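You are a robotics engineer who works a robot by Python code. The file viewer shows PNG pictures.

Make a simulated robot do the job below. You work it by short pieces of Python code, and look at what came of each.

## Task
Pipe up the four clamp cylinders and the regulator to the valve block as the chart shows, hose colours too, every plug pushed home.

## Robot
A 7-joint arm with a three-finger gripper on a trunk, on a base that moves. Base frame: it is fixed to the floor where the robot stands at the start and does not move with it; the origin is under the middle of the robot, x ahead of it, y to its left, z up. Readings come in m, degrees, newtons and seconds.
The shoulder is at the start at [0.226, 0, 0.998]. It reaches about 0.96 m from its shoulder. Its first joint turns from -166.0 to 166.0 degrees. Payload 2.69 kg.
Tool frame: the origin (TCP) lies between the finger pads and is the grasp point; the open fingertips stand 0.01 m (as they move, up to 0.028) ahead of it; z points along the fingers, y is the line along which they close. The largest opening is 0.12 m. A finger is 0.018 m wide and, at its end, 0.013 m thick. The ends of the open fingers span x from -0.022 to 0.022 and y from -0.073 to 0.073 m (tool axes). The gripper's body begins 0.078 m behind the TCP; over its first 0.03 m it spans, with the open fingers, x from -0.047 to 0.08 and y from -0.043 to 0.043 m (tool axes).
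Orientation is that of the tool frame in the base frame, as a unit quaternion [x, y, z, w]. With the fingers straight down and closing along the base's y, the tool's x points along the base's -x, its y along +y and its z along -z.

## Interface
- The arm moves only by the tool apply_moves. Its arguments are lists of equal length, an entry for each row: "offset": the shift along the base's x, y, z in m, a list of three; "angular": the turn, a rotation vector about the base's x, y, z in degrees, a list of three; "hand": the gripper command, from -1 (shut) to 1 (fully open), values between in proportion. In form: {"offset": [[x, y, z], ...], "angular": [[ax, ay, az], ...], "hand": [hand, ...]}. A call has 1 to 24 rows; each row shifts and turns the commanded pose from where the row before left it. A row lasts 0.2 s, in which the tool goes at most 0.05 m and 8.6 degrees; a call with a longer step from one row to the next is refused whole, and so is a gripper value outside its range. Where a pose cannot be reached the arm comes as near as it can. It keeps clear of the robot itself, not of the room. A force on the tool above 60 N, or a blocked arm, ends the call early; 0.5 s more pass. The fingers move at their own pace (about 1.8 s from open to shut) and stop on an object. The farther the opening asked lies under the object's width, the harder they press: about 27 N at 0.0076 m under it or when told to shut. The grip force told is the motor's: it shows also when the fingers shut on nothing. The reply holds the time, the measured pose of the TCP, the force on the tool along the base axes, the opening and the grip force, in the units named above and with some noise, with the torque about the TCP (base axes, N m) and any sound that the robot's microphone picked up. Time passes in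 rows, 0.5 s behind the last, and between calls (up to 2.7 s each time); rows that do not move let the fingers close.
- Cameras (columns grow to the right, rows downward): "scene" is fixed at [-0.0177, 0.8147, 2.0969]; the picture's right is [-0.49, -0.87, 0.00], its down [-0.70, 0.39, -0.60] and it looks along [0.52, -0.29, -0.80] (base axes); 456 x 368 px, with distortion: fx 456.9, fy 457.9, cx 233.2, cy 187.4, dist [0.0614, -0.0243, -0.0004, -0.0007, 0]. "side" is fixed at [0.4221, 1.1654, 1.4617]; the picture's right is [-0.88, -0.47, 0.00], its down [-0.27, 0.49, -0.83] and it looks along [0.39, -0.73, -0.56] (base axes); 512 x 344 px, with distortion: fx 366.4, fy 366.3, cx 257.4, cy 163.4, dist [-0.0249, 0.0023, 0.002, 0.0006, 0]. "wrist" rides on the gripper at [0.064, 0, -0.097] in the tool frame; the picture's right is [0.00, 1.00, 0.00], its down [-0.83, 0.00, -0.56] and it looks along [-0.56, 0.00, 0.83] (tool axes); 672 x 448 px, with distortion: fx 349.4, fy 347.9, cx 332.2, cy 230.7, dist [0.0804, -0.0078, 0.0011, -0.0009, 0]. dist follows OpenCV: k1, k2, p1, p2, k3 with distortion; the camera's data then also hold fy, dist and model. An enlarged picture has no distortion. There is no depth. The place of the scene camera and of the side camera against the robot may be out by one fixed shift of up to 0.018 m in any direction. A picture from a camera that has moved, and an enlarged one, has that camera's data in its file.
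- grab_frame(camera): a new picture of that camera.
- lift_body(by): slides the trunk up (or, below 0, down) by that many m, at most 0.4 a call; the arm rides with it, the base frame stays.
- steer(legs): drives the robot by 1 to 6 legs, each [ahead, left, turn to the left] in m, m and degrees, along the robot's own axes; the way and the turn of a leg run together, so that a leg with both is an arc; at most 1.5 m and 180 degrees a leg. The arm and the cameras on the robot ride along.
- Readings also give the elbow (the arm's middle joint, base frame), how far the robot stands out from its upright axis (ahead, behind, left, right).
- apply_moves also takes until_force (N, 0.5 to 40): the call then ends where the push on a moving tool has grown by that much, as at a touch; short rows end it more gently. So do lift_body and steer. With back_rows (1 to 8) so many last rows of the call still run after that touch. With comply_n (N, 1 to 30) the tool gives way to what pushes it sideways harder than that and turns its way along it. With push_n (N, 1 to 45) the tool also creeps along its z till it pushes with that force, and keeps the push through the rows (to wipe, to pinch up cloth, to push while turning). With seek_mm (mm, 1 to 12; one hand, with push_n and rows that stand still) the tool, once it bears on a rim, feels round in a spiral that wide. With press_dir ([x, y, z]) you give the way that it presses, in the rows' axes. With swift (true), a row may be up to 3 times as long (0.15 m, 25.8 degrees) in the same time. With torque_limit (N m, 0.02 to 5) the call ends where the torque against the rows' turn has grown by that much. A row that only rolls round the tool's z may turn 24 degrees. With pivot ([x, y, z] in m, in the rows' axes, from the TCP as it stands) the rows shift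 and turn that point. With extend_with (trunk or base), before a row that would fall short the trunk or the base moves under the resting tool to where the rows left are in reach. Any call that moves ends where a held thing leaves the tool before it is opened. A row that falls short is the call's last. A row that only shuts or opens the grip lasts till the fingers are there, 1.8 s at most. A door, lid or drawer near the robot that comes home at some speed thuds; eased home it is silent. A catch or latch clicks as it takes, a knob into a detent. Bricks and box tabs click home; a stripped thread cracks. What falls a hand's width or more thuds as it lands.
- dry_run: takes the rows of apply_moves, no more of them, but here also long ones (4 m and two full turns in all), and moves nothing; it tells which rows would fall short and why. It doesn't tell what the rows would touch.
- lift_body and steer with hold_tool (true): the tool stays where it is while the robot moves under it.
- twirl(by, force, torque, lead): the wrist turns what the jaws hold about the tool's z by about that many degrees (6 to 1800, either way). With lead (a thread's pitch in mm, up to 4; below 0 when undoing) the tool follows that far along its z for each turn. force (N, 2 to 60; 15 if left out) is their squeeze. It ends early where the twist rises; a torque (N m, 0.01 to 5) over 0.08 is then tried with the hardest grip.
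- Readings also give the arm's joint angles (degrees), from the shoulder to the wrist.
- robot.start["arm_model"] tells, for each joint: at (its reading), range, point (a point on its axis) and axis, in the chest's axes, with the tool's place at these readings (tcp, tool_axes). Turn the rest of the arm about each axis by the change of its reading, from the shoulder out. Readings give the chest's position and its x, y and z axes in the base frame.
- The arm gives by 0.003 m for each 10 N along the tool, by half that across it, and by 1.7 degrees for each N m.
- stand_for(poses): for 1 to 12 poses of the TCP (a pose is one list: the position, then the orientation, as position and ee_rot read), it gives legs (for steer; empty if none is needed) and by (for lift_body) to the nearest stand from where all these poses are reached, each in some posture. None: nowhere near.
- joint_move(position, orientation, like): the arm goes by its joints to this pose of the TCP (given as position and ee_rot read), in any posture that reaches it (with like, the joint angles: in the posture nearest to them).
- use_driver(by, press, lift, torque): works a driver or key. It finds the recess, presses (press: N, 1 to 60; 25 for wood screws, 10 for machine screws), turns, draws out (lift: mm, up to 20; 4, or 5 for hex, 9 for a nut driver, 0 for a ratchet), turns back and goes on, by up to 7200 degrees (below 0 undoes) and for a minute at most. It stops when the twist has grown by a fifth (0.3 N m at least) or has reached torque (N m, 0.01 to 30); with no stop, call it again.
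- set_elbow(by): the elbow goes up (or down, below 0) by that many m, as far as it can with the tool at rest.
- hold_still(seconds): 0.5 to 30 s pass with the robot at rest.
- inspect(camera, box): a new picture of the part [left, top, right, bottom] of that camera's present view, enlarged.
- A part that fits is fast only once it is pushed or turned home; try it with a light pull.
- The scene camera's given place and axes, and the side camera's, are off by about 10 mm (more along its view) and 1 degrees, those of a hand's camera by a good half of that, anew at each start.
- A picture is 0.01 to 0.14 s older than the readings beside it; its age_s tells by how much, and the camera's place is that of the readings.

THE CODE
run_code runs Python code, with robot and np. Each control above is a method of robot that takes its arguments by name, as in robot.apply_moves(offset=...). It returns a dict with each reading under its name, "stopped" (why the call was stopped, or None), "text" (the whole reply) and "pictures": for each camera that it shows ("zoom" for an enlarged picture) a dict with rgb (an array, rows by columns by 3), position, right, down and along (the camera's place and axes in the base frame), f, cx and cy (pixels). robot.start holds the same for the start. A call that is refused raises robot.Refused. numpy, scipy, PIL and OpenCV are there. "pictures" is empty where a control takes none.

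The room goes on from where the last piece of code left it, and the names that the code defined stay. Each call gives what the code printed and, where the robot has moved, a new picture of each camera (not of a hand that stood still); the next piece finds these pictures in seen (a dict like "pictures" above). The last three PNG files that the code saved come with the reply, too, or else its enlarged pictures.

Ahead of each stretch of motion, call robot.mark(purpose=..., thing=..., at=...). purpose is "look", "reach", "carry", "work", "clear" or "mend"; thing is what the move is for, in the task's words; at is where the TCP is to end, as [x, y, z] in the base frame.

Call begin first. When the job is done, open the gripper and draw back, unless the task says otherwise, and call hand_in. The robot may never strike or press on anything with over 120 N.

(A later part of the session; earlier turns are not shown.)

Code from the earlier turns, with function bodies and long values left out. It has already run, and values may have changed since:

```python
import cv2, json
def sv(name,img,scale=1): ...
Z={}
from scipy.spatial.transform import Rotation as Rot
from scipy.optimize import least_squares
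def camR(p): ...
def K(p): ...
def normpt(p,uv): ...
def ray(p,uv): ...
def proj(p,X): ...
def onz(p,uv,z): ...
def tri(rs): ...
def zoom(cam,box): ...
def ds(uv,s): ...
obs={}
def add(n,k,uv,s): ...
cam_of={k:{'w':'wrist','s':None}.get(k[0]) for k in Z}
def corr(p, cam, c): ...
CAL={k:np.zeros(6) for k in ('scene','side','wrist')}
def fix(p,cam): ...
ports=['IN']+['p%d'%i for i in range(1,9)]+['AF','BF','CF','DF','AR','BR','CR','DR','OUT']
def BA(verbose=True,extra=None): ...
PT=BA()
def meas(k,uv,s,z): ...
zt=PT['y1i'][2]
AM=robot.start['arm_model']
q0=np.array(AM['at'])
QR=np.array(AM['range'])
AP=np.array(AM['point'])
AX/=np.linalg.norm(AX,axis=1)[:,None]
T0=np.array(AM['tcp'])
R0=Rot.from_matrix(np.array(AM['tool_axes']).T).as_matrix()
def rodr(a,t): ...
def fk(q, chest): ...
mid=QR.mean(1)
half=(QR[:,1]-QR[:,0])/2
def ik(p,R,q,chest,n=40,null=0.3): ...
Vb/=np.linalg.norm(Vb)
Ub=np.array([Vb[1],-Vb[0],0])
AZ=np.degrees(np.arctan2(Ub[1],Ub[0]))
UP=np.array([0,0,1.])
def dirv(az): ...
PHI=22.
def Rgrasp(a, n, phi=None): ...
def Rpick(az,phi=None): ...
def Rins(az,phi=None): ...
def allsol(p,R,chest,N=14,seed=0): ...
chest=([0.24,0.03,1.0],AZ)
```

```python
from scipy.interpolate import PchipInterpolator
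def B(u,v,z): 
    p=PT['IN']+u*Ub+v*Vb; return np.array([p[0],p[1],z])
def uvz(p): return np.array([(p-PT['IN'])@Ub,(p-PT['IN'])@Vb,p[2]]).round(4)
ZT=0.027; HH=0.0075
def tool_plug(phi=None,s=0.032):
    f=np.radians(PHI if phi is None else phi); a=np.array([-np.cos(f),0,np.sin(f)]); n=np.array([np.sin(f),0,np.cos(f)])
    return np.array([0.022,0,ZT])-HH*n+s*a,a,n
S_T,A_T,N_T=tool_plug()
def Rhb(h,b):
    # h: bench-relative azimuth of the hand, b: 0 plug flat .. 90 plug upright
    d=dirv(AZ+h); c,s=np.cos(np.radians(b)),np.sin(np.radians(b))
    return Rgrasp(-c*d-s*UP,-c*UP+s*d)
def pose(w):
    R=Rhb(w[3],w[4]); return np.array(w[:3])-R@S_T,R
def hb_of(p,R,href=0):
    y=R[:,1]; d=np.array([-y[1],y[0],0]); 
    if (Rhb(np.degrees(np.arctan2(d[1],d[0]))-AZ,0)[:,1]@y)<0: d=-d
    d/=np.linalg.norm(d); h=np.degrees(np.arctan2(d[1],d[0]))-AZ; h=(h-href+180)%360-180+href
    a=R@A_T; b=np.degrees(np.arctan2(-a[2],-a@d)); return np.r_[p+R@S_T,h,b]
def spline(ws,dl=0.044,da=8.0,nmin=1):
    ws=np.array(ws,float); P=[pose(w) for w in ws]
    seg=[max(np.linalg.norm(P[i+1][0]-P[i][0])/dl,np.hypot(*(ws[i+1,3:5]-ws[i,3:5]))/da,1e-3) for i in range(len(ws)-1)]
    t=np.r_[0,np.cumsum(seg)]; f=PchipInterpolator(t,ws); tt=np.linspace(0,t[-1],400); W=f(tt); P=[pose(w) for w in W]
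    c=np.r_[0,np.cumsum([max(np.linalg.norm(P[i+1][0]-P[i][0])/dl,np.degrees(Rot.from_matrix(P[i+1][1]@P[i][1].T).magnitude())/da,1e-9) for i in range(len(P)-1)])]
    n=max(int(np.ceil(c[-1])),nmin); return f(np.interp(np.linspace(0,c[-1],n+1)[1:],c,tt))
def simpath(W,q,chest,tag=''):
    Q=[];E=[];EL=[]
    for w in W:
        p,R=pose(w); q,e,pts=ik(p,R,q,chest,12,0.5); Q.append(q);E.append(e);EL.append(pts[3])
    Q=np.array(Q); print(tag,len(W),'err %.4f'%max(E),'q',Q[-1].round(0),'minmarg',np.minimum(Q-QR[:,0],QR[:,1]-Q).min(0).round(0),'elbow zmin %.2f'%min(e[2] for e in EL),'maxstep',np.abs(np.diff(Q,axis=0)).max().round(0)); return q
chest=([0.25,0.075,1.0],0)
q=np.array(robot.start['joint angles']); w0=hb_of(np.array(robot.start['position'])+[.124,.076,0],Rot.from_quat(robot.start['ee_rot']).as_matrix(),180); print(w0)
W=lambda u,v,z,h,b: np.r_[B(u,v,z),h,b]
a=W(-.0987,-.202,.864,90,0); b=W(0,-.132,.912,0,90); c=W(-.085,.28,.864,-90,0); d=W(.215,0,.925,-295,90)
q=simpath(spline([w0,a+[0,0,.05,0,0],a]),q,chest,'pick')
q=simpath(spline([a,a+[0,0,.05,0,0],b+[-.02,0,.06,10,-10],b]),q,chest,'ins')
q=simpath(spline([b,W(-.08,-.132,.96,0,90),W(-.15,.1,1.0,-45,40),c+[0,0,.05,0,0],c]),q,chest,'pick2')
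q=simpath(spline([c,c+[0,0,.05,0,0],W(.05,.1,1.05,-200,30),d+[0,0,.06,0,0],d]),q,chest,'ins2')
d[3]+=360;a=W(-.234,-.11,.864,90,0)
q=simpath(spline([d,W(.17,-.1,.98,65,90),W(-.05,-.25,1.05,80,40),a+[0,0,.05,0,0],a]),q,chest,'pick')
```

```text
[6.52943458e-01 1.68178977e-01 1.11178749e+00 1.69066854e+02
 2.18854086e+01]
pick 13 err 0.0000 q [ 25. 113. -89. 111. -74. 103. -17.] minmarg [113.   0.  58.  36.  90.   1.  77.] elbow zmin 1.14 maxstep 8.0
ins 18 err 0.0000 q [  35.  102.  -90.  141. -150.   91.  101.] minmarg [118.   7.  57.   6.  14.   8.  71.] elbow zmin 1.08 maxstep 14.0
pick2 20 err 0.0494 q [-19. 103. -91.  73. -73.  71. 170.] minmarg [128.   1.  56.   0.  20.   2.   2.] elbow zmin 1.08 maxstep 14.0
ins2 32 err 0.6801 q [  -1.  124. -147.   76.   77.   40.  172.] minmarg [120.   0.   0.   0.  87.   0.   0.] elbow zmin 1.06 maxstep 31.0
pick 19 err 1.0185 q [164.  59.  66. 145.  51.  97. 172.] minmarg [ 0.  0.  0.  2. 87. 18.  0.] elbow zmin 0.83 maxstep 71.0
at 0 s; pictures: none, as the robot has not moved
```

```python
def cyc(pk,vp,pk2,cp,hc):
    a=W(*pk[:2],.864,pk[2],0); b=np.r_[PT[vp],0,90]; c=W(*pk2[:2],.864,pk2[2],0); d=np.r_[PT[cp],hc,90]
    up=np.array([0,0,.06,0,0]); back=lambda w: w+np.r_[-0.07*dirv(AZ+w[3])+[0,0,.04],0,0]
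    return [a+up,a,a+up,b+up,b,back(b),c+up*1.5,c,c+up*1.5,d+up*2.5,d,back(d)+up]
RIGHT=[cyc((-.19,-.238,-90),'p4',(-.17,-.58,85),'CF',20),cyc((-.127,-.257,-90),'p5',(-.12,-.66,85),'DR',45),cyc((-.22,-.25,-90),'p8',(-.2,-.72,85),'DF',35)]
LEFT=[cyc((-.1,-.2,90),'p7',(-.09,.15,-85),'CR',-45),cyc((-.19,-.17,90),'p6',(-.17,.17,-80),'BF',-25),cyc((-.13,-.14,90),'p1',(-.13,.38,-90),'BR',-45),cyc((-.16,-.14,90),'p3',(-.16,.3,-85),'AR',-25),cyc((-.23,-.11,90),'p2',(-.22,.3,-80),'AF',-20),cyc((-.094,-.28,-90),'IN',(-.08,-.3,85),'OUT',0)]
def score(cycs,sh,q):
    chest=([sh[0]-.1,sh[1],1.0],0); worst=0; mm=np.full(7,999.); ez=9
    ws=[w for c in cycs for w in c]; q,e,_=ik(*pose(ws[0]),q,chest,60)
    for i in range(len(ws)-1):
        n=int(max(1,abs(ws[i+1][3]-ws[i][3])/25,abs(ws[i+1][4]-ws[i][4])/25,np.linalg.norm(ws[i+1][:3]-ws[i][:3])/.12))
        for t in np.linspace(0,1,n+1)[1:]:
            q,e,pts=ik(*pose(ws[i]+(ws[i+1]-ws[i])*t),q,chest,11,.8); worst=max(worst,e); ez=min(ez,pts[3][2])
            mm=np.minimum(mm,np.minimum(q-QR[:,0],QR[:,1]-q))
    return round(worst,3),mm.round(0),round(ez,2)
import time; t=time.time()
for sh in [(.226,0),(.27,0),(.3,-.05),(.3,.05),(.27,.1),(.3,-.15)]:
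    print('R',sh,*score(RIGHT,sh,[73,111,-86,120,-53,68,132]))
for sh in [(.226,0),(.27,.1),(.25,.2),(.3,.2),(.25,.3),(.2,.3)]:
    print('L',sh,*score(LEFT,sh,[31,115,-94,106,-74,101,-19]))
print(time.time()-t)
```

```text
R (0.226, 0) 0.112 [90.  5. 51.  0. 13.  5. 32.] 0.96
R (0.27, 0) 0.027 [84.  4. 53.  6. 12.  7. 28.] 0.97
R (0.3, -0.05) 0.0 [85.  5. 51.  3. 12.  7. 19.] 0.96
R (0.3, 0.05) 2.017 [ 0.  0. 19.  0. 12.  0.  0.] 0.72
R (0.27, 0.1) 0.08 [78.  6. 53.  2. 12.  4. 41.] 0.95
R (0.3, -0.15) 0.0 [97.  6. 46. 10. 14.  5.  8.] 0.97
L (0.226, 0) 2.127 [ 0.  0. 22.  0. 12.  0.  0.] 0.8
L (0.27, 0.1) 2.046 [ 0.  0. 22.  0. 13.  0.  0.] 0.8
L (0.25, 0.2) 0.015 [76.  2. 33.  0. 11.  1.  4.] 0.96
L (0.3, 0.2) 0.08 [69.  1. 37.  0. 11.  3.  0.] 0.94
L (0.25, 0.3) 0.007 [66.  3. 39.  0. 12.  5.  2.] 0.95
L (0.2, 0.3) 0.0 [73.  4. 34.  8. 12.  4.  9.] 0.96
22.02617597579956
at 0 s; pictures: none, as the robot has not moved
```

```python
def show(r):
    print({k:r[k] for k in ('stopped','time','position','contact_force','ft_torque','finger_gap','gripper_force','joint angles','elbow') if k in r})
    extra=[l for l in r['text'].split('\n') if not any(l.startswith(k) for k in ('time','position','ee_rot','contact_force','ft_torque','finger_gap','gripper_force','joint angles','elbow','trunk travel','robot x','stands out','chest'))]
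    if extra: print('  >>',' | '.join(extra))
robot.mark(purpose='reach',thing='yellow hose for port 4 to C front',at=[0.593,-0.028,1.144])
last=robot.steer(legs=[[0.075,-0.12,0]]); print(last['text'])
Z['w3']=zoom('wrist',[380,110,600,260]); cam_of['w3']='wrist'
Z['w4']=zoom('wrist',[360,225,600,420]); cam_of['w4']='wrist'
def overlay(k,names,s=1.5):
    im=cv2.resize(np.ascontiguousarray(Z[k]['rgb']),None,fx=s,fy=s,interpolation=cv2.INTER_CUBIC); p=fix(Z[k],cam_of[k])
    for n in names:
        if (PT[n]-p['position'])@p['along']<0.02: continue
        u,v=(proj(p,PT[n])[0]+.5)*s-.5
        if 0<u<im.shape[1] and 0<v<im.shape[0]:
            cv2.drawMarker(im,(int(round(u)),int(round(v))),(255,0,255),cv2.MARKER_CROSS,9,1); cv2.putText(im,n,(int(u)+8,int(v)-8),0,.5,(255,0,255),1); print(n,(round(u),round(v)),end=' ')
    print(); sv(k+'.png',im)
overlay('w3',PT); overlay('w4',PT)
```

```text
time: 1.7
position: [0.592, -0.0262, 1.1423]
ee_rot: [0.0, 1.0, 0.0, 0.001]
contact_force: [-0.5, -0.3, -0.2]
ft_torque: [-0.02, -0.01, -0.02]
finger_gap: 0.1198
gripper_force: 0.0
joint angles: [50.4, 120.7, -46.5, 106.2, -43.6, 115.2, -100.7]
elbow: [0.5089, -0.3301, 1.2041]
trunk travel left (down, up): [-0.575, 0.038]
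robot x, y, heading: [0.0755, -0.1169, 0.1]
stands out: [0.564, 0.306, 0.306, 0.306]
chest position: [0.2014, -0.1191, 0.9973]
chest axes: [[1.0, 0.0015, 0.0002], [-0.0015, 1.0, 0.0], [-0.0002, 0.0, 1.0]]
b1i (621, 477) b2i (889, 348) b3i (908, 226) y1i (799, 138) ri (429, 517) b4i (524, 404) y3i (620, 174) y4i (575, 51) 
BF (858, 458) BR (811, 601) CR (512, 629) CF (526, 492) DR (228, 655) DF (209, 524) p3 (895, 234) p4 (775, 249) p5 (659, 263) p6 (544, 276) p7 (432, 289) p8 (321, 303) ri (481, 3)
at 2 s; pictures: scene, wrist, side, w3.png, w4.png
```

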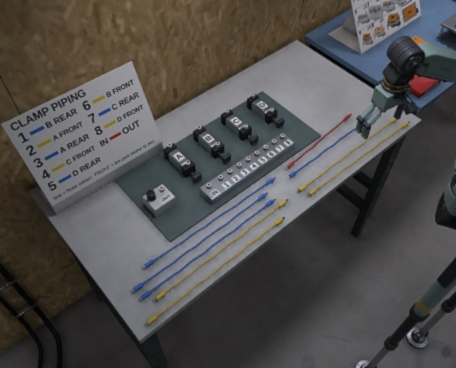

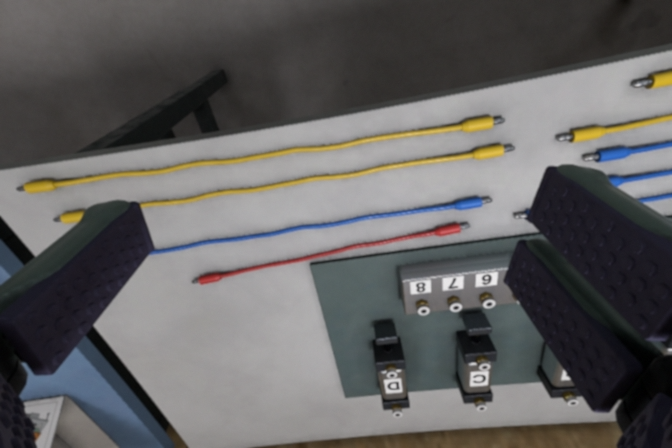

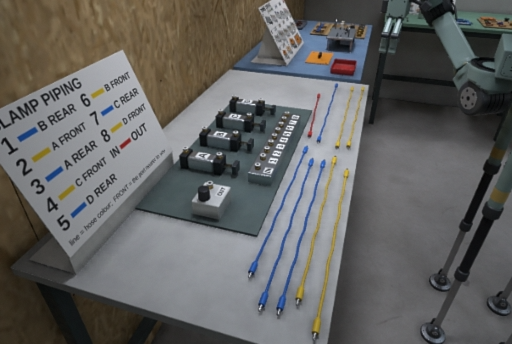

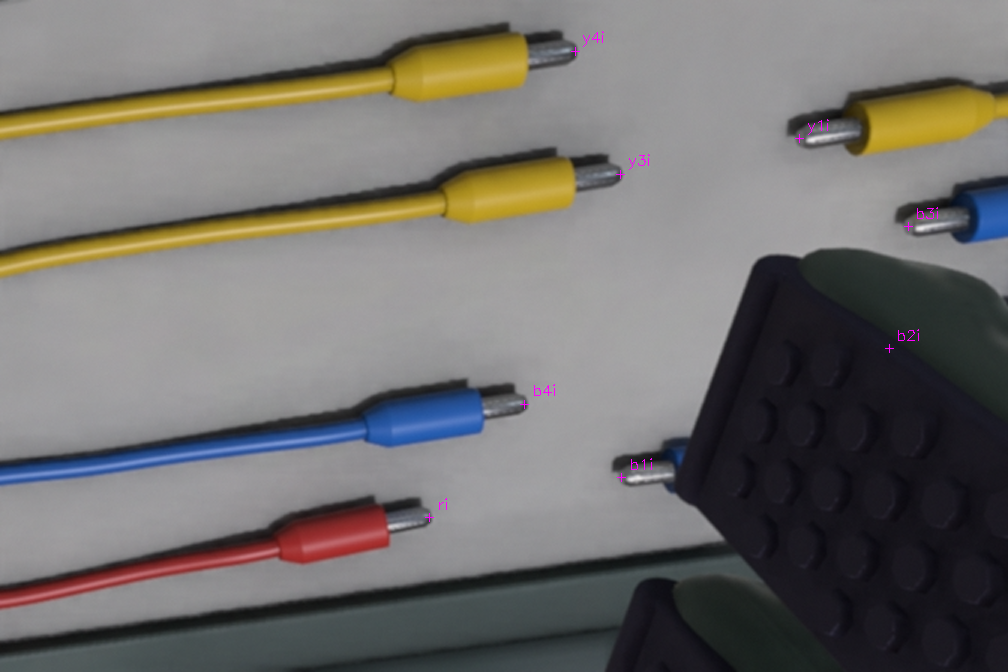

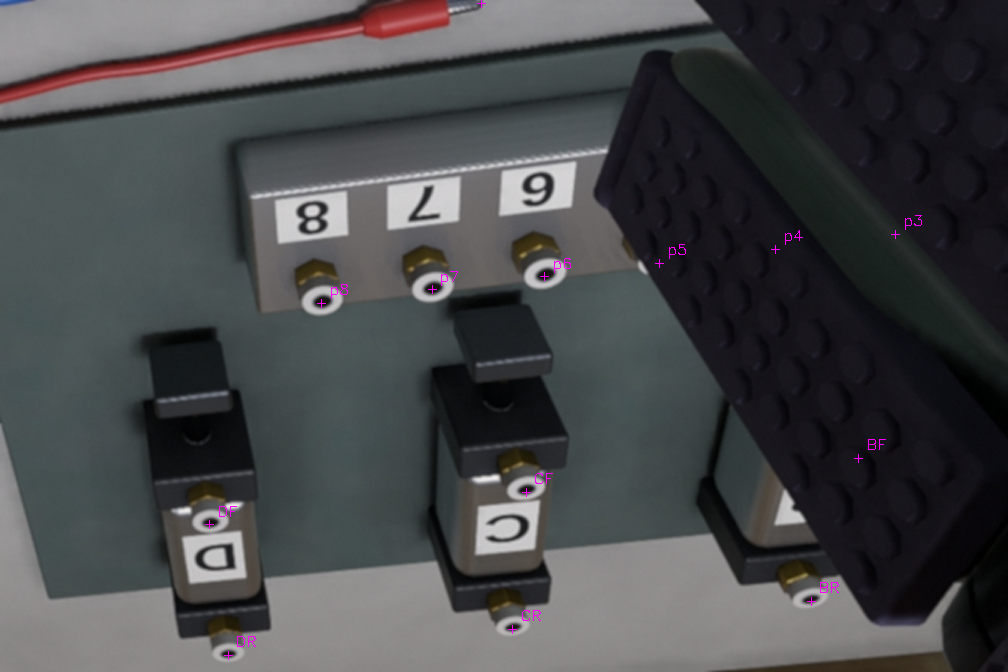

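```python
for n,uv in dict(ri=(431,516),b4i=(527,403),y3i=(622,173),y4i=(577,51),y1i=(797,137),b3i=(906,223),b1i=(618,474)).items(): add(n,'w3',uv,1.5)
for n,uv in dict(p8=(322,301),p7=(433,287),p6=(545,274),DF=(210,521),DR=(228,653),CF=(526,489),CR=(512,626),BR=(810,598)).items(): add(n,'w4',uv,1.5)
def cur(): return np.array(last['position']),Rot.from_quat(last['ee_rot']).as_matrix()
def wcur(href=0): return hb_of(*cur(),href)
def hcmd(g): return float(np.clip(g/0.06-1,-1,1))
def rows_of(P,start=None):
    p,R=start or cur(); off=[];ang=[]
    for p2,R2 in P:
        off.append((p2-p).round(5).tolist()); ang.append(np.degrees(Rot.from_matrix(R2@R.T).as_rotvec()).round(3).tolist()); p,R=p2,R2
    return off,ang
def chunks(n):
    k=int(np.ceil(n/24)); e=np.linspace(0,n,k+1).round().astype(int); return list(zip(e[:-1],e[1:]))
def chest_now():
    return (last['chest position'],last['robot x, y, heading'][2])
def check(Ws):
    P=[pose(w) for w in Ws]; simpath(Ws,np.array(last['joint angles']),chest_now(),'model')
    idx=np.unique(np.linspace(0,len(P)-1,min(len(P),24)).round().astype(int)); off,ang=rows_of([P[i] for i in idx])
    print('dry:',robot.dry_run(offset=off,angular=ang,hand=[0]*len(off))['text'])
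def go(Ws,hand,**kw):
    global last
    P=[pose(w) for w in Ws]; H=list(hand) if np.ndim(hand) else [hand]*len(P)
    for a,b in chunks(len(P)):
        off,ang=rows_of(P[a:b]); last=robot.apply_moves(offset=off,angular=ang,hand=[float(x) for x in H[a:b]],**kw); show(last)
        p,R=cur(); e=P[b-1][0]-p; ea=np.degrees(Rot.from_matrix(P[b-1][1]@R.T).as_rotvec()); print('  err mm',(e*1000).round(1),'deg',ea.round(2))
        if last['stopped'] or np.linalg.norm(e)>0.006: return False
    return True
a3=(PT['y3i']-meas('w3',(443,203),1.5,PT['y3i'][2])); a3/=np.linalg.norm(a3); h3=np.degrees(np.arctan2(-a3[1],-a3[0]))-AZ; print(h3)
tgt=np.r_[PT['y3i']-0.0135*a3,h3,0]
w0=wcur(180); print(w0,tgt)
hov=tgt+[0,0,.045,0,0]
Ws=spline([w0,np.r_[(w0[:2]+hov[:2])/2+[0.03,0.01],1.03,30,14],hov]); print(len(Ws)); check(Ws)
```

```text
-89.84378570884948
[ 6.02543479e-01 -2.62000000e-02  1.11028749e+00  1.69181446e+02
  2.18854085e+01] [  0.6687986    0.16030825   0.86360345 -89.84378571   0.        ]
33
model 33 err 0.0000 q [ 37. 109. -78. 114. -60.  72. 157.] minmarg [113.   1.  69.  33. 104.   2.  15.] elbow zmin 1.11 maxstep 8.0
dry: every row is in reach
at 2 s; pictures: scene, wrist, side
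```

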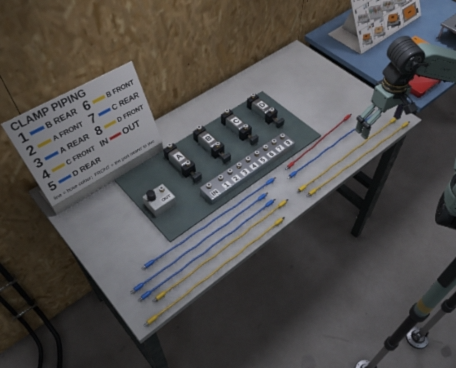

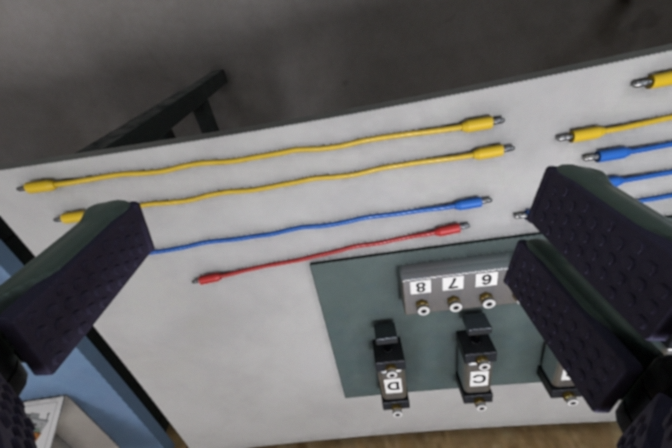

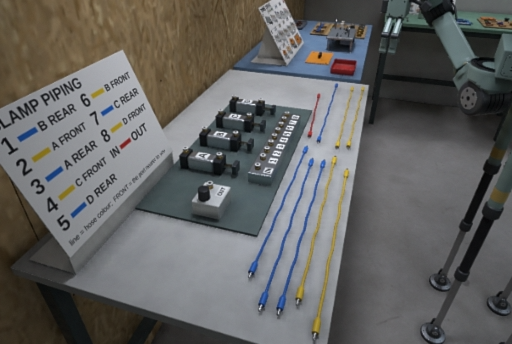

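```python
GAP=0.025
robot.mark(purpose='reach',thing='yellow hose, first plug (for port 4)',at=pose(tgt)[0].round(3).tolist())
H=np.interp(np.arange(len(Ws)),[0,14],[0.9,hcmd(GAP)])
go(Ws,H)
def zoomat(cam,X,half,key=None):
    p=fix(robot.grab_frame(camera=cam)['pictures'][cam],cam); u,v=proj(p,X)[0]; Hh,Ww=p['rgb'].shape[:2]; hw=half; hh=half*Hh/Ww
    u=np.clip(u,hw,Ww-hw); v=np.clip(v,hh,Hh-hh); z=zoom(cam,[u-hw,v-hh,u+hw,v+hh])
    if key: Z[key]=z; cam_of[key]=cam
    return z
zoomat('wrist',tgt[:3]+[0,0,0.01],165,'w5'); overlay('w5',PT)
```

```text
{'stopped': None, 'time': 5.3, 'position': [0.673, 0.0793, 1.0743], 'contact_force': [0.5, 0.0, -0.3], 'ft_torque': [0.02, 0.03, 0.02], 'finger_gap': 0.0251, 'gripper_force': 0.0, 'joint angles': [27.6, 123.9, -72.2, 93.5, -51.3, 109.3, 22.3], 'elbow': [0.5757, -0.2232, 1.2089]}
  >> joints allow a turn about the tool's z of: [150.0, -200.0]
  err mm [-0.3 -0.2 -4.1] deg [ 0.22 -0.1   0.08]
{'stopped': None, 'time': 9.1, 'position': [0.672, 0.1392, 0.9332], 'contact_force': [0.7, 0.3, -0.5], 'ft_torque': [0.0, 0.01, 0.0], 'finger_gap': 0.0251, 'gripper_force': 0.0, 'joint angles': [37.5, 111.9, -79.7, 113.9, -57.5, 69.9, 156.0], 'elbow': [0.5846, -0.2926, 1.1373]}
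  >> joints allow a turn about the tool's z of: [20.0, -340.0]
  err mm [ 0.9 -0.2  1.2] deg [ 0.18  0.34 -0.04]
b2i (227, 588) b3i (381, 585) y1i (510, 504) y2i (675, 652) b4i (106, 256) y3i (505, 352) y4i (714, 293)
at 9 s; pictures: scene, wrist, side, w5.png
```

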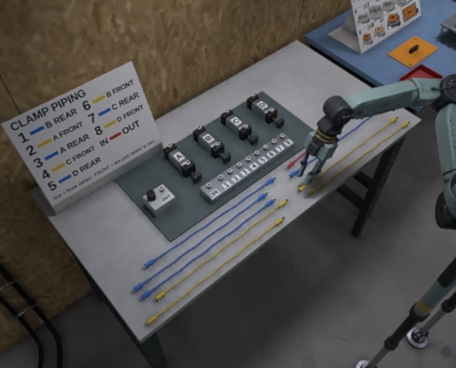

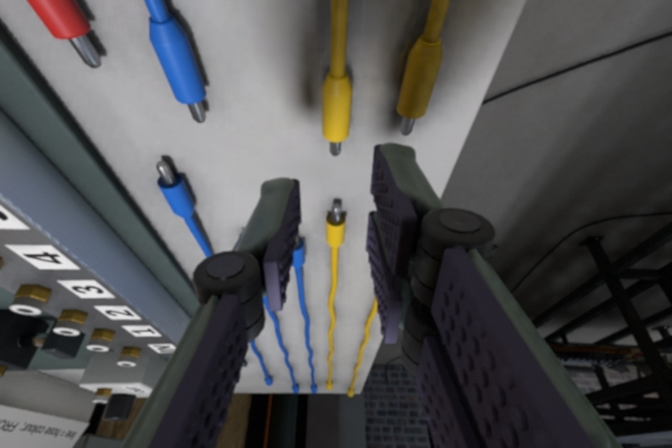

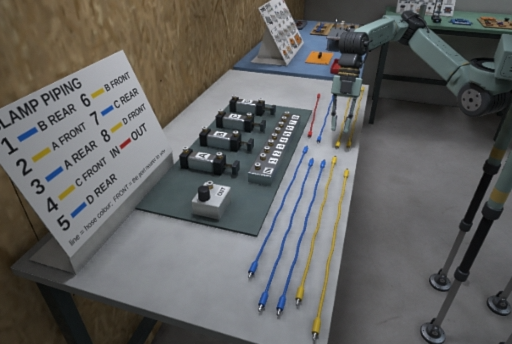

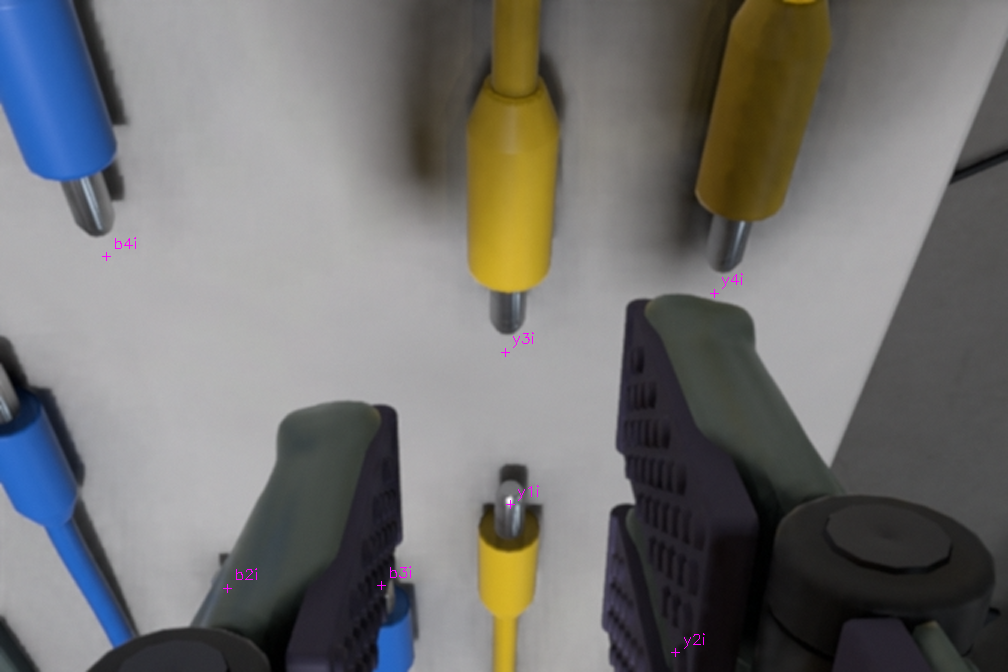

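```python
Z['w6']=zoom('wrist',[0,255,210,395]); cam_of['w6']='wrist'; overlay('w6',PT)
Z['w7']=zoom('wrist',[20,20,260,200]); cam_of['w7']='wrist'; overlay('w7',PT)
Z['w8']=zoom('wrist',[250,130,430,260]); cam_of['w8']='wrist'; overlay('w8',PT)
```

```text
AF (11, 583) IN (601, 520) p1 (474, 446) p2 (340, 369) p3 (168, 268) 
b1i (574, 557) ri (359, 225) b4i (717, 403) 
b2i (10, 557) b3i (267, 553) y1i (484, 417) y2i (760, 665) y3i (475, 163) y4i (825, 64)
at 9 s; pictures: w6.png, w7.png, w8.png
```

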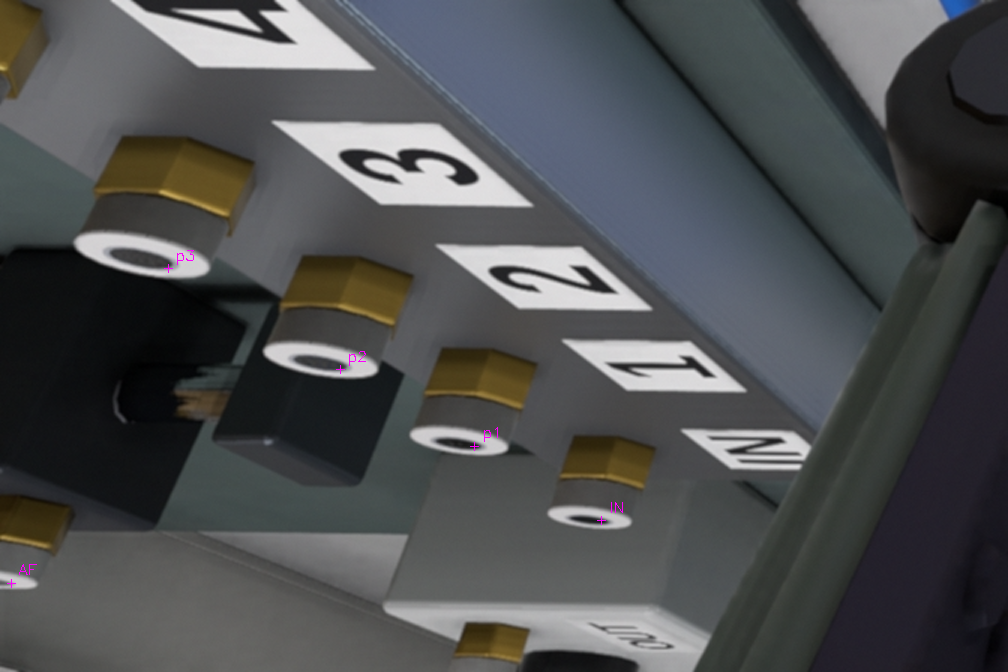

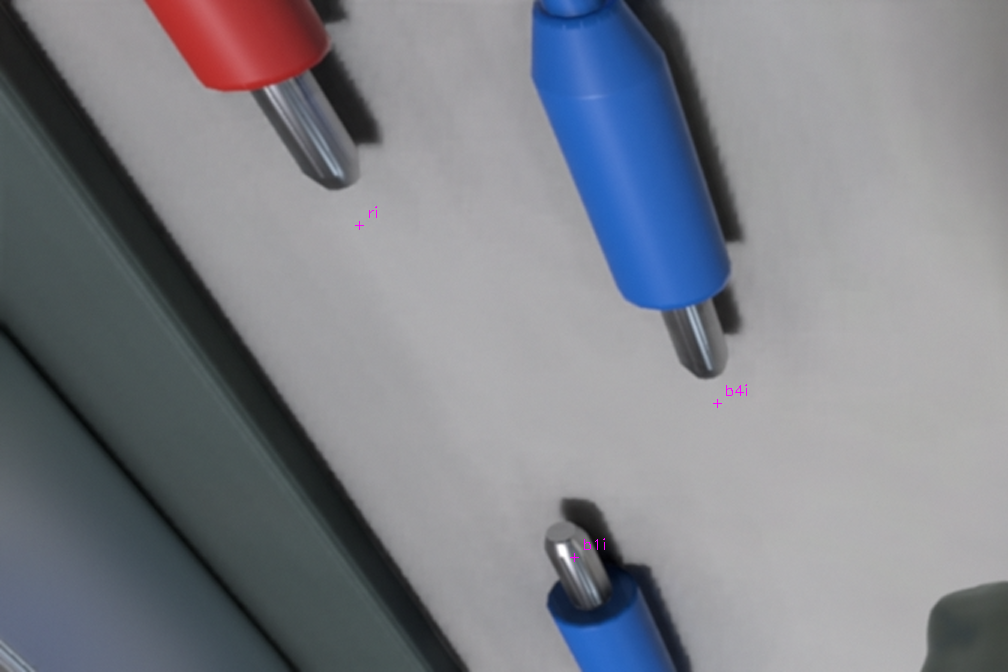

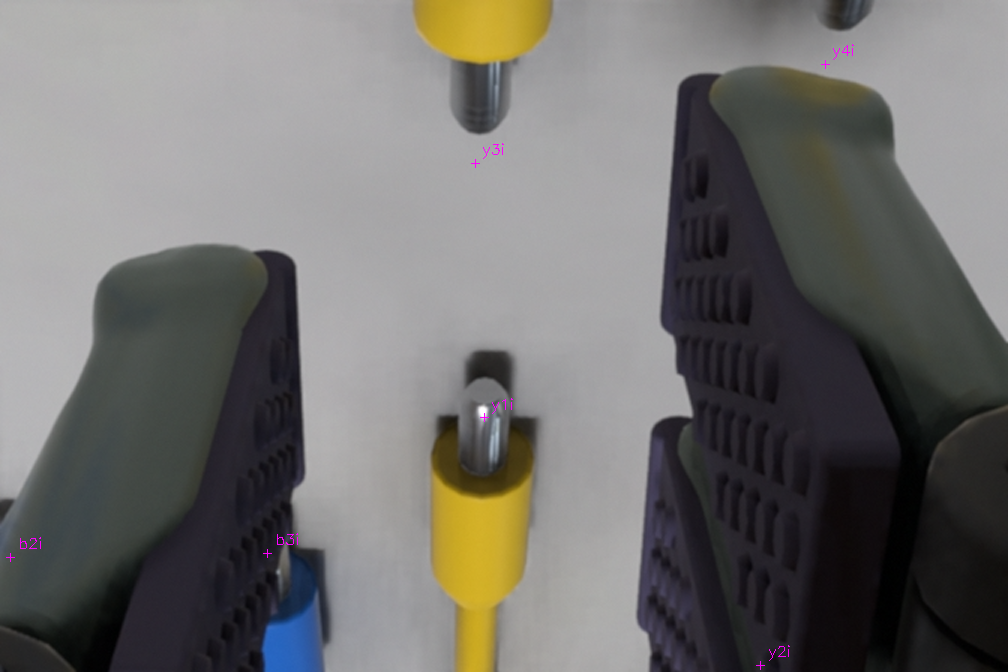

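```python
for n,uv in dict(b1i=(562,532),ri=(341,176),b4i=(708,368)).items(): add(n,'w7',uv,1.5)
for n,uv in dict(y1i=(485,391),y3i=(479,120)).items(): add(n,'w8',uv,1.5)
add('y4i','w5',(722,262),1.5)
for n,uv in dict(p3=(141,256),p2=(321,361),p1=(460,441),IN=(590,517)).items(): add(n,'w6',uv,1.5)
# nominal camera in the tool frame
CP=np.array([0.064,0,-0.097]); 
p,R=cur(); print('cam in tool',(R.T@(Z['w8']['position']-p)).round(4),(camR(Z['w8'])@R).round(3))
p0=np.array(robot.start['position']);Rr=Rot.from_quat(robot.start['ee_rot']).as_matrix(); print('cam in tool',(Rr.T@(Z['w1']['position']-p0)).round(4),(camR(Z['w1'])@Rr).round(3))
print({k:(Z[k]['position'],Z[k]['along']) for k in ('w5','w6','w7','w8','w1','w2','g3','w3','w4')})
```

```text
cam in tool [ 0.0655 -0.0016 -0.0968] [[ 0.004  1.     0.002]
 [-0.831  0.004 -0.557]
 [-0.557  0.001  0.831]]
cam in tool [ 0.0655 -0.0012 -0.097 ] [[ 0.008  1.    -0.002]
 [-0.831  0.005 -0.556]
 [-0.556  0.006  0.831]]
{'w5': (array([0.6917, 0.0445, 0.9988]), array([-0.1555,  0.8105, -0.5648])), 'w6': (array([0.6917, 0.0445, 0.9988]), array([-0.1555,  0.8105, -0.5648])), 'w7': (array([0.6917, 0.0445, 0.9988]), array([-0.1555,  0.8105, -0.5648])), 'w8': (array([0.6917, 0.0445, 0.9988]), array([-0.1555,  0.8105, -0.5648])), 'w1': (array([0.4527, 0.0911, 1.2407]), array([ 0.558 ,  0.0049, -0.8298])), 'w2': (array([0.4527, 0.0911, 1.2407]), array([ 0.558 ,  0.0049, -0.8298])), 'g3': (array([0.4527, 0.0911, 1.2407]), array([ 0.558 ,  0.0049, -0.8298])), 'w3': (array([ 0.5276, -0.0268,  1.2403]), array([ 0.5575,  0.0044, -0.8302])), 'w4': (array([ 0.5276, -0.0268,  1.2403]), array([ 0.5575,  0.0044, -0.8302]))}
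at 9 s; pictures: none, as the robot has not moved
```

```python
MOUNT=[]
def mount_add(r,pic):
    p=np.array(r['position']);R=Rot.from_quat(r['ee_rot']).as_matrix(); MOUNT.append((R.T@(pic['position']-p),camR(pic)@R))
mount_add(last,Z['w8']); mount_add(robot.start,Z['w1'])
def toolcam(k,c=None):
    # the picture's camera in the tool frame
    q=dict(Z[k] if isinstance(k,str) else k); q['position']=np.mean([m[0] for m in MOUNT],0); R=Rot.from_matrix([m[1] for m in MOUNT]).mean().as_matrix(); q['right'],q['down'],q['along']=R
    o,R=corr(q,'wrist',CAL['wrist'] if c is None else c); q['position']=o; q['right'],q['down'],q['along']=R; return q
FING=[((679,77),0.0215,0.01255),((662,328),0.0045,0.01255),((653,420),-0.0045,0.01255),((638,625),-0.0215,0.01255),((295,255),0.0085,-0.01255),((305,482),-0.0085,-0.01255)]
PT=BA()
tc=toolcam('w8'); print(tc['position'].round(4))
for uv,x,y in FING:
    o,d=ray(tc,ds(uv,1.5)); X=o+d*(x-o[0])/d[0]; X2=o+d*(y-o[1])/d[1]; print(X.round(4),X2.round(4))
for n in ['IN','p4','p8','CF','DR','OUT','y3i','y4i','b4i','ri']: print(n,PT[n].round(4))
```

```text
cost 16.836448629253823 288
scene [9.9 5.1 1. ] [-0.52 -0.75 -0.58]
side [  4.7 -13.8  -3.7] [-0.58 -0.23 -0.28]
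wrist [-2.8  2.   2.8] [-0.23 -0.11  0.17]
[ 0.0623 -0.0042 -0.0957]
[0.0215 0.0102 0.018 ] [0.0147 0.0126 0.0368]
[0.0045 0.01   0.0155] [-0.0058  0.0126  0.0352]
[-0.0045  0.0103  0.0183] [-0.0151  0.0126  0.0364]
[-0.0215  0.01    0.016 ] [-0.0363  0.0126  0.0358]
[ 0.0085 -0.0153  0.0182] [ 0.0219 -0.0125 -0.0102]
[-0.0085 -0.0151  0.0158] [ 0.0082 -0.0125 -0.0105]
IN [0.8132 0.4266 0.9115]
p4 [0.8455 0.2564 0.9115]
p8 [0.8755 0.0947 0.9114]
CF [0.9705 0.1909 0.9251]
DR [1.0956 0.0817 0.925 ]
OUT [0.8714 0.5674 0.9217]
y3i [0.6689 0.1713 0.8639]
y4i [0.6387 0.1515 0.8638]
b4i [0.7337 0.1644 0.864 ]
ri [0.7703 0.1466 0.8638]
at 9 s; pictures: none, as the robot has not moved
```

```python
FP=[('w8',uv,x,y,None) for uv,x,y in FING]+[('g3',(666,74),.0215,.06,.0097),('g3',(615,205),.0045,.06,.0097),('g3',(593,263),-.0045,.06,.0097),('g3',(557,370),-.0215,.06,.0097)]
FN=[(normpt(Z[k],ds(uv,1.5))[0],x,y,z) for k,uv,x,y,z in FP]
def fing_res(c,verbose=False):
    t=toolcam('w8',c); R=camR(t); o=t['position']
    def rr(zt):
        r=[]
        for nn,x,y,z in FN:
            Xc=R@(np.array([x,y,zt if z is None else z])-o); r+=list((Xc[:2]/Xc[2]-nn)/0.004)
        return np.array(r)
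    r0,r1=rr(0.02),rr(0.03); d=r1-r0; a=-(r0@d)/(d@d); zt=0.02+0.01*a
    if verbose: print('zt',zt,rr(zt).round(1),'cam',o.round(4))
    return rr(zt)
EXTRA=lambda D,c: fing_res(c['wrist'])
PT=BA(extra=EXTRA); fing_res(CAL['wrist'],True)
for n in ['IN','p4','p8','CF','DR','OUT','y3i','y4i','b4i','ri']: print(n,PT[n].round(4))
```

```text
cost 27.516446177337414 308
scene [12.1  5.5 -8.3] [-0.35 -0.8  -0.39]
side [  2.7 -13.7 -13.7] [-0.52 -0.24 -0.04]
wrist [-0.8 -3.4 10.4] [-0.44 -0.2   0.25]
zt 0.02769070428790583 [ 0.4  1.2  0.1 -1.2  0.2  1.3  0.2 -1.2  1.3  1.2  1.1 -1.3 -1.   0.5
  0.   0.1  0.   0.7 -0.2 -0.9] cam [ 0.0625 -0.0022 -0.0863]
IN [0.8099 0.4287 0.9018]
p4 [0.8425 0.2589 0.9018]
p8 [0.8729 0.0975 0.9017]
CF [0.9677 0.1936 0.9146]
DR [1.0925 0.085  0.9144]
OUT [0.8678 0.5693 0.9117]
y3i [0.6663 0.1734 0.855 ]
y4i [0.6363 0.1536 0.8548]
b4i [0.731  0.1668 0.855 ]
ri [0.7677 0.1491 0.8547]
at 9 s; pictures: none, as the robot has not moved
```

```python
from scipy.optimize import minimize
from scipy.ndimage import map_coordinates
ZP=0.8550
def cmask(rgb,col):
    f=rgb.astype(float); R_,G_,B_=f[...,0],f[...,1],f[...,2]; s=f.sum(2)+25
    m={'y':(np.minimum(R_,G_*1.15)-B_)/s,'b':(B_-R_)/s,'r':(R_-np.maximum(G_,B_))/s}[col]
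    return np.clip((m-0.05)/0.14,0,1)
DIM=dict(r=0.008,L=0.025,r2=0.0045,L2=0.032)
def plug_outline(p,S,a,dim=None):
    d=dim or DIM; e1=np.cross(a,[0.3,0.2,0.9]); e1/=np.linalg.norm(e1); e2=np.cross(a,e1); t=np.linspace(0,2*np.pi,48,endpoint=False)[:,None]; c=np.cos(t)*e1+np.sin(t)*e2
    X=np.r_[S+d['r']*c,S-d['L']*a+d['r']*c,S-d['L2']*a+d['r2']*c]; uv=proj(p,X)
    return uv[cv2.convexHull(uv.astype(np.float32),returnPoints=False)[:,0]]
def polymask(uv,shape):
    m=np.zeros(shape[:2],np.uint8); cv2.fillConvexPoly(m,np.round(uv*16).astype(np.int32),255,cv2.LINE_AA,4); return m/255.
def edge_cost(p,M,S,a,dim=None,w=3.):
    uv=plug_outline(p,S,a,dim); cl=np.r_[uv,uv[:1]]; L=np.r_[0,np.cumsum(np.linalg.norm(np.diff(cl,axis=0),axis=1))]; s=np.linspace(0,L[-1],160,endpoint=False)
    P=np.c_[np.interp(s,L,cl[:,0]),np.interp(s,L,cl[:,1])]; T=np.roll(P,-1,0)-np.roll(P,1,0); N=np.c_[T[:,1],-T[:,0]]; N/=np.linalg.norm(N,axis=1)[:,None]
    if ((P-P.mean(0))*N).sum()<0: N=-N
    g=lambda Q: map_coordinates(M,[Q[:,1],Q[:,0]],order=1,mode='nearest')
    return -np.mean([(g(P-k*w*N)-g(P+k*w*N)).mean() for k in (.4,1)])
def aof(az,el=0): return dirv(az)*np.cos(np.radians(el))-UP*np.sin(np.radians(el))
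def fitplug(k,col,S0,az0,z=None,save=True,freedim=False):
    p=fix(Z[k],cam_of[k]); M0=cmask(Z[k]['rgb'],col); z=ZP if z is None else z; x=np.array([S0[0]*1e3,S0[1]*1e3,az0]+([8,25,4.5,32] if freedim else []),float)
    dm=lambda x: dict(r=x[3]/1e3,L=x[4]/1e3,r2=x[5]/1e3,L2=x[6]/1e3) if freedim else None
    for sg,w,st in ((6,10,3.),(2,4,1.),(1,2.5,.4)):
        M=cv2.GaussianBlur(M0,(0,0),sg); f=lambda x: edge_cost(p,M,np.array([x[0]/1e3,x[1]/1e3,z]),aof(x[2]),dm(x),w)
        s=minimize(f,x,method='Nelder-Mead',options=dict(initial_simplex=np.r_[[x],x+np.eye(len(x))*st],xatol=.02,fatol=1e-4)); x=s.x
    S=np.array([x[0]/1e3,x[1]/1e3,z]); a=aof(x[2]); print('fit',k,S.round(4),'uv',uvz(S),'h %.1f'%((x[2]+180-AZ+180)%360-180),'score %.2f'%-s.fun,x[3:].round(2))
    if save: drawplug(k,p,S,a,dm(x))
    return S,x[2]
def drawplug(k,p,S,a,dim=None,marks=()):
    im=cv2.resize(np.ascontiguousarray(Z[k]['rgb']),None,fx=1.5,fy=1.5,interpolation=cv2.INTER_CUBIC); T=lambda uv: np.round(((uv+.5)*1.5-.5)*16).astype(np.int32)
    cv2.polylines(im,[T(plug_outline(p,S,a,dim))],True,(255,0,255),1,cv2.LINE_AA,4)
    for X in [S+0.0135*a]+list(marks): cv2.drawMarker(im,tuple(int(v) for v in T(proj(p,X))[0]//16),(0,255,0),cv2.MARKER_CROSS,9,1)
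    sv(k+'.png',im)
fitplug('w7','b',PT['b4i']-0.0135*Vb,AZ+90,freedim=True)
S,az=fitplug('w5','y',PT['y3i']-0.0135*Vb,AZ+90,freedim=True)
```

```text
fit w7 [0.7336 0.1543 0.855 ] uv [-0.1264 -0.2552  0.855 ] h -89.5 score 0.62 [ 6.38 24.19  4.11 29.73]
fit w5 [0.6687 0.1606 0.855 ] uv [-0.189  -0.2368  0.855 ] h -90.3 score 0.68 [ 6.44 24.35  2.9  33.6 ]
at 9 s; pictures: w7.png, w5.png
```

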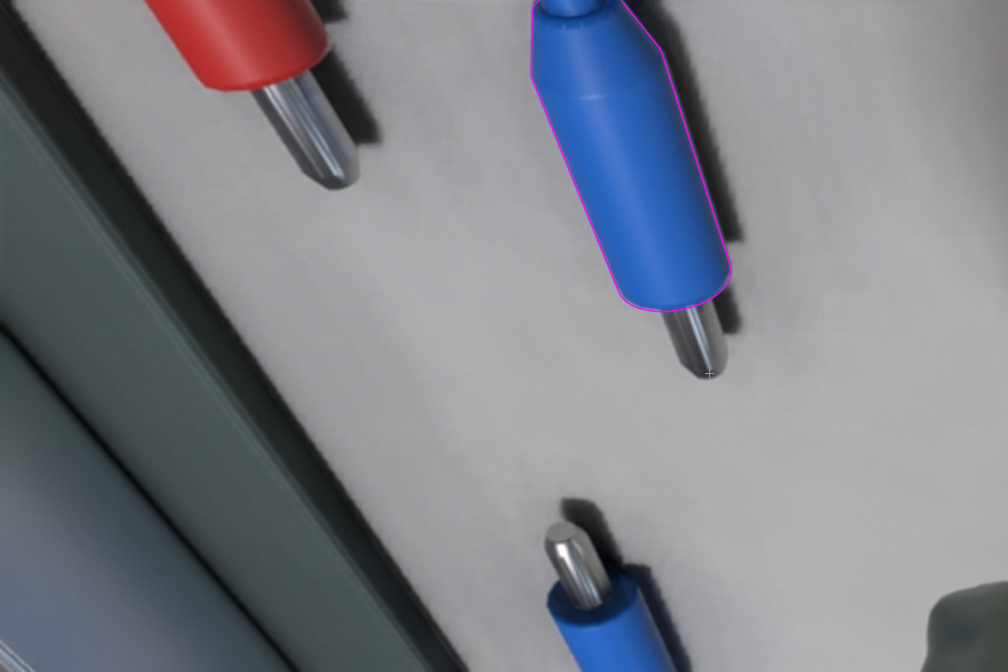

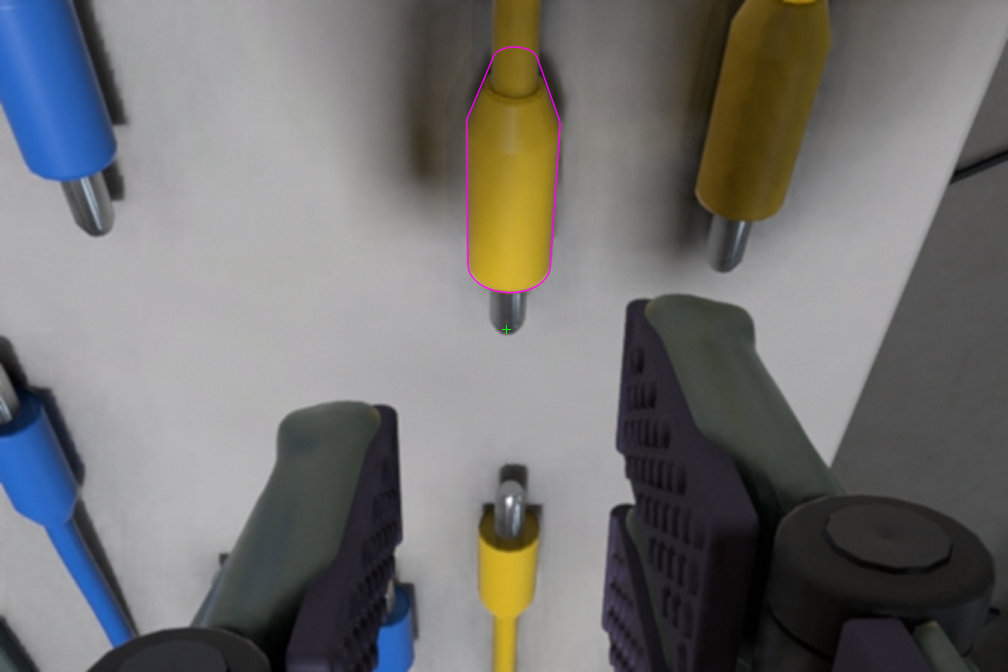

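```python
DIM=dict(r=0.00645,L=0.024,r2=0.0040,L2=0.030)
PHI=20.; ZT=0.0278; HH=0.0064; S_T,A_T,N_T=tool_plug(); print(S_T)
S,az=fitplug('w5','y',S,az,save=False)
tgt=np.r_[S,(az+180-AZ+180)%360-180,0]
robot.mark(purpose='reach',thing='yellow hose, first plug (for port 4)',at=pose(tgt)[0].round(3).tolist())
w0=wcur(tgt[3]); print(w0,tgt)
dz=lambda z: np.array([0,0,z,0,0])
Ws=[tgt+dz(z) for z in (0.028,0.016,0.009,0.006)]
go(Ws,hcmd(0.023))
Ws=[tgt+dz(z) for z in np.arange(0.005,-0.0061,-0.001)]
go(Ws,hcmd(0.023),until_force=2.5)
print(wcur(tgt[3]))
```

```text
[-0.01025909  0.          0.03273061]
fit w5 [0.6688 0.1604 0.855 ] uv [-0.189 -0.237  0.855] h -90.3 score 0.66 []
[  0.66799662   0.16048952   0.90660543 -89.80000882  -1.76051085] [  0.66875781   0.16040781   0.855      -90.25483527   0.        ]
{'stopped': None, 'time': 10.1, 'position': [0.6734, 0.1402, 0.8878], 'contact_force': [0.3, 1.3, 0.1], 'ft_torque': [-0.02, -0.03, 0.03], 'finger_gap': 0.0232, 'gripper_force': 0.1, 'joint angles': [35.5, 110.2, -85.0, 115.7, -62.2, 67.4, 158.0], 'elbow': [0.5938, -0.2864, 1.1246]}
  >> joints allow a turn about the tool's z of: [20.0, -340.0]
  err mm [-0.8 -0.3  0.4] deg [ 0.47 -0.15 -0.02]
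{'stopped': "stopped in row 6: the force on the tool changed by as much as was asked; the commanded pose now lies on the row's line, as far along as the tool got", 'time': 11.8, 'position': [0.6703, 0.1394, 0.8839], 'contact_force': [0.1, -0.4, -0.1], 'ft_torque': [-0.01, -0.01, 0.01], 'finger_gap': 0.0232, 'gripper_force': 0.0, 'joint angles': [36.1, 109.9, -85.3, 116.5, -62.7, 66.6, 158.0], 'elbow': [0.5905, -0.2893, 1.1235]}
  >> joints allow a turn about the tool's z of: [20.0, -330.0] | stopped in row 6: the force on the tool changed by as much as was asked; the commanded pose now lies on the row's line, as far along as the tool got
  err mm [ 2.3  0.5 -7.7] deg [-0.04  0.   -0.23]
[ 6.66402028e-01  1.59883384e-01  8.56664385e-01 -9.00295323e+01
 -3.37626887e-02]
at 12 s; pictures: scene, wrist, side
```

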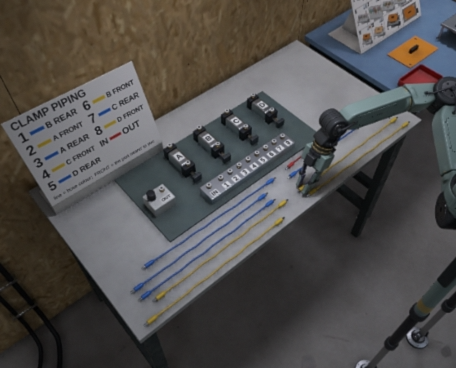

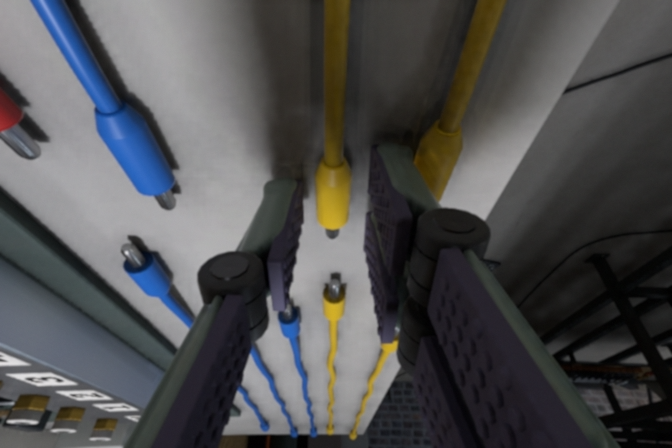

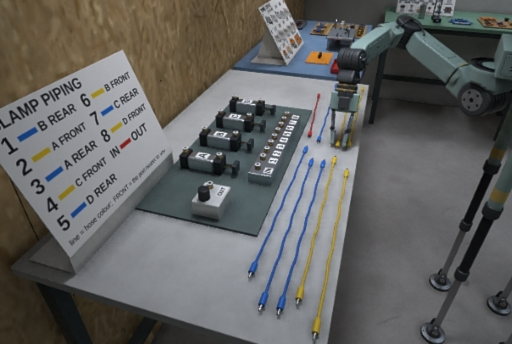

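```python
for i in range(3):
    r=robot.grab_frame(camera='wrist'); print(r['pictures']['wrist']['position'],r['pictures']['wrist']['along'],r.get('position'))
print(r['text'])
def tool_from_cam(pic):
    Rm=Rot.from_matrix([m[1] for m in MOUNT]).mean().as_matrix(); om=np.mean([m[0] for m in MOUNT],0)
    Rc=Rot.from_matrix(camR(pic)).as_matrix(); R=Rc.T@Rm; return pic['position']-R@om,R
print(hb_of(*tool_from_cam(r['pictures']['wrist']),-90))
Z['w9']=zoom('wrist',[240,110,470,265]); cam_of['w9']='wrist'
S2,az2=fitplug('w9','y',S,az)
Z['t']=zoom('side',[315,110,375,160]); sv('t.png',Z['t']['rgb'],2)
```

```text
[0.6893 0.0479 0.9526] [-0.1515  0.7926 -0.5906] None
[0.6893 0.0479 0.9526] [-0.1515  0.7926 -0.5906] None
[0.6893 0.0479 0.9526] [-0.1515  0.7926 -0.5906] None
taken
[ 6.66699559e-01  1.61167016e-01  8.56645789e-01 -9.02650473e+01
  2.61960273e-02]
fit w9 [0.6677 0.1622 0.855 ] uv [-0.1897 -0.2351  0.855 ] h -90.0 score 0.55 []
at 12 s; pictures: w9.png, t.png
```

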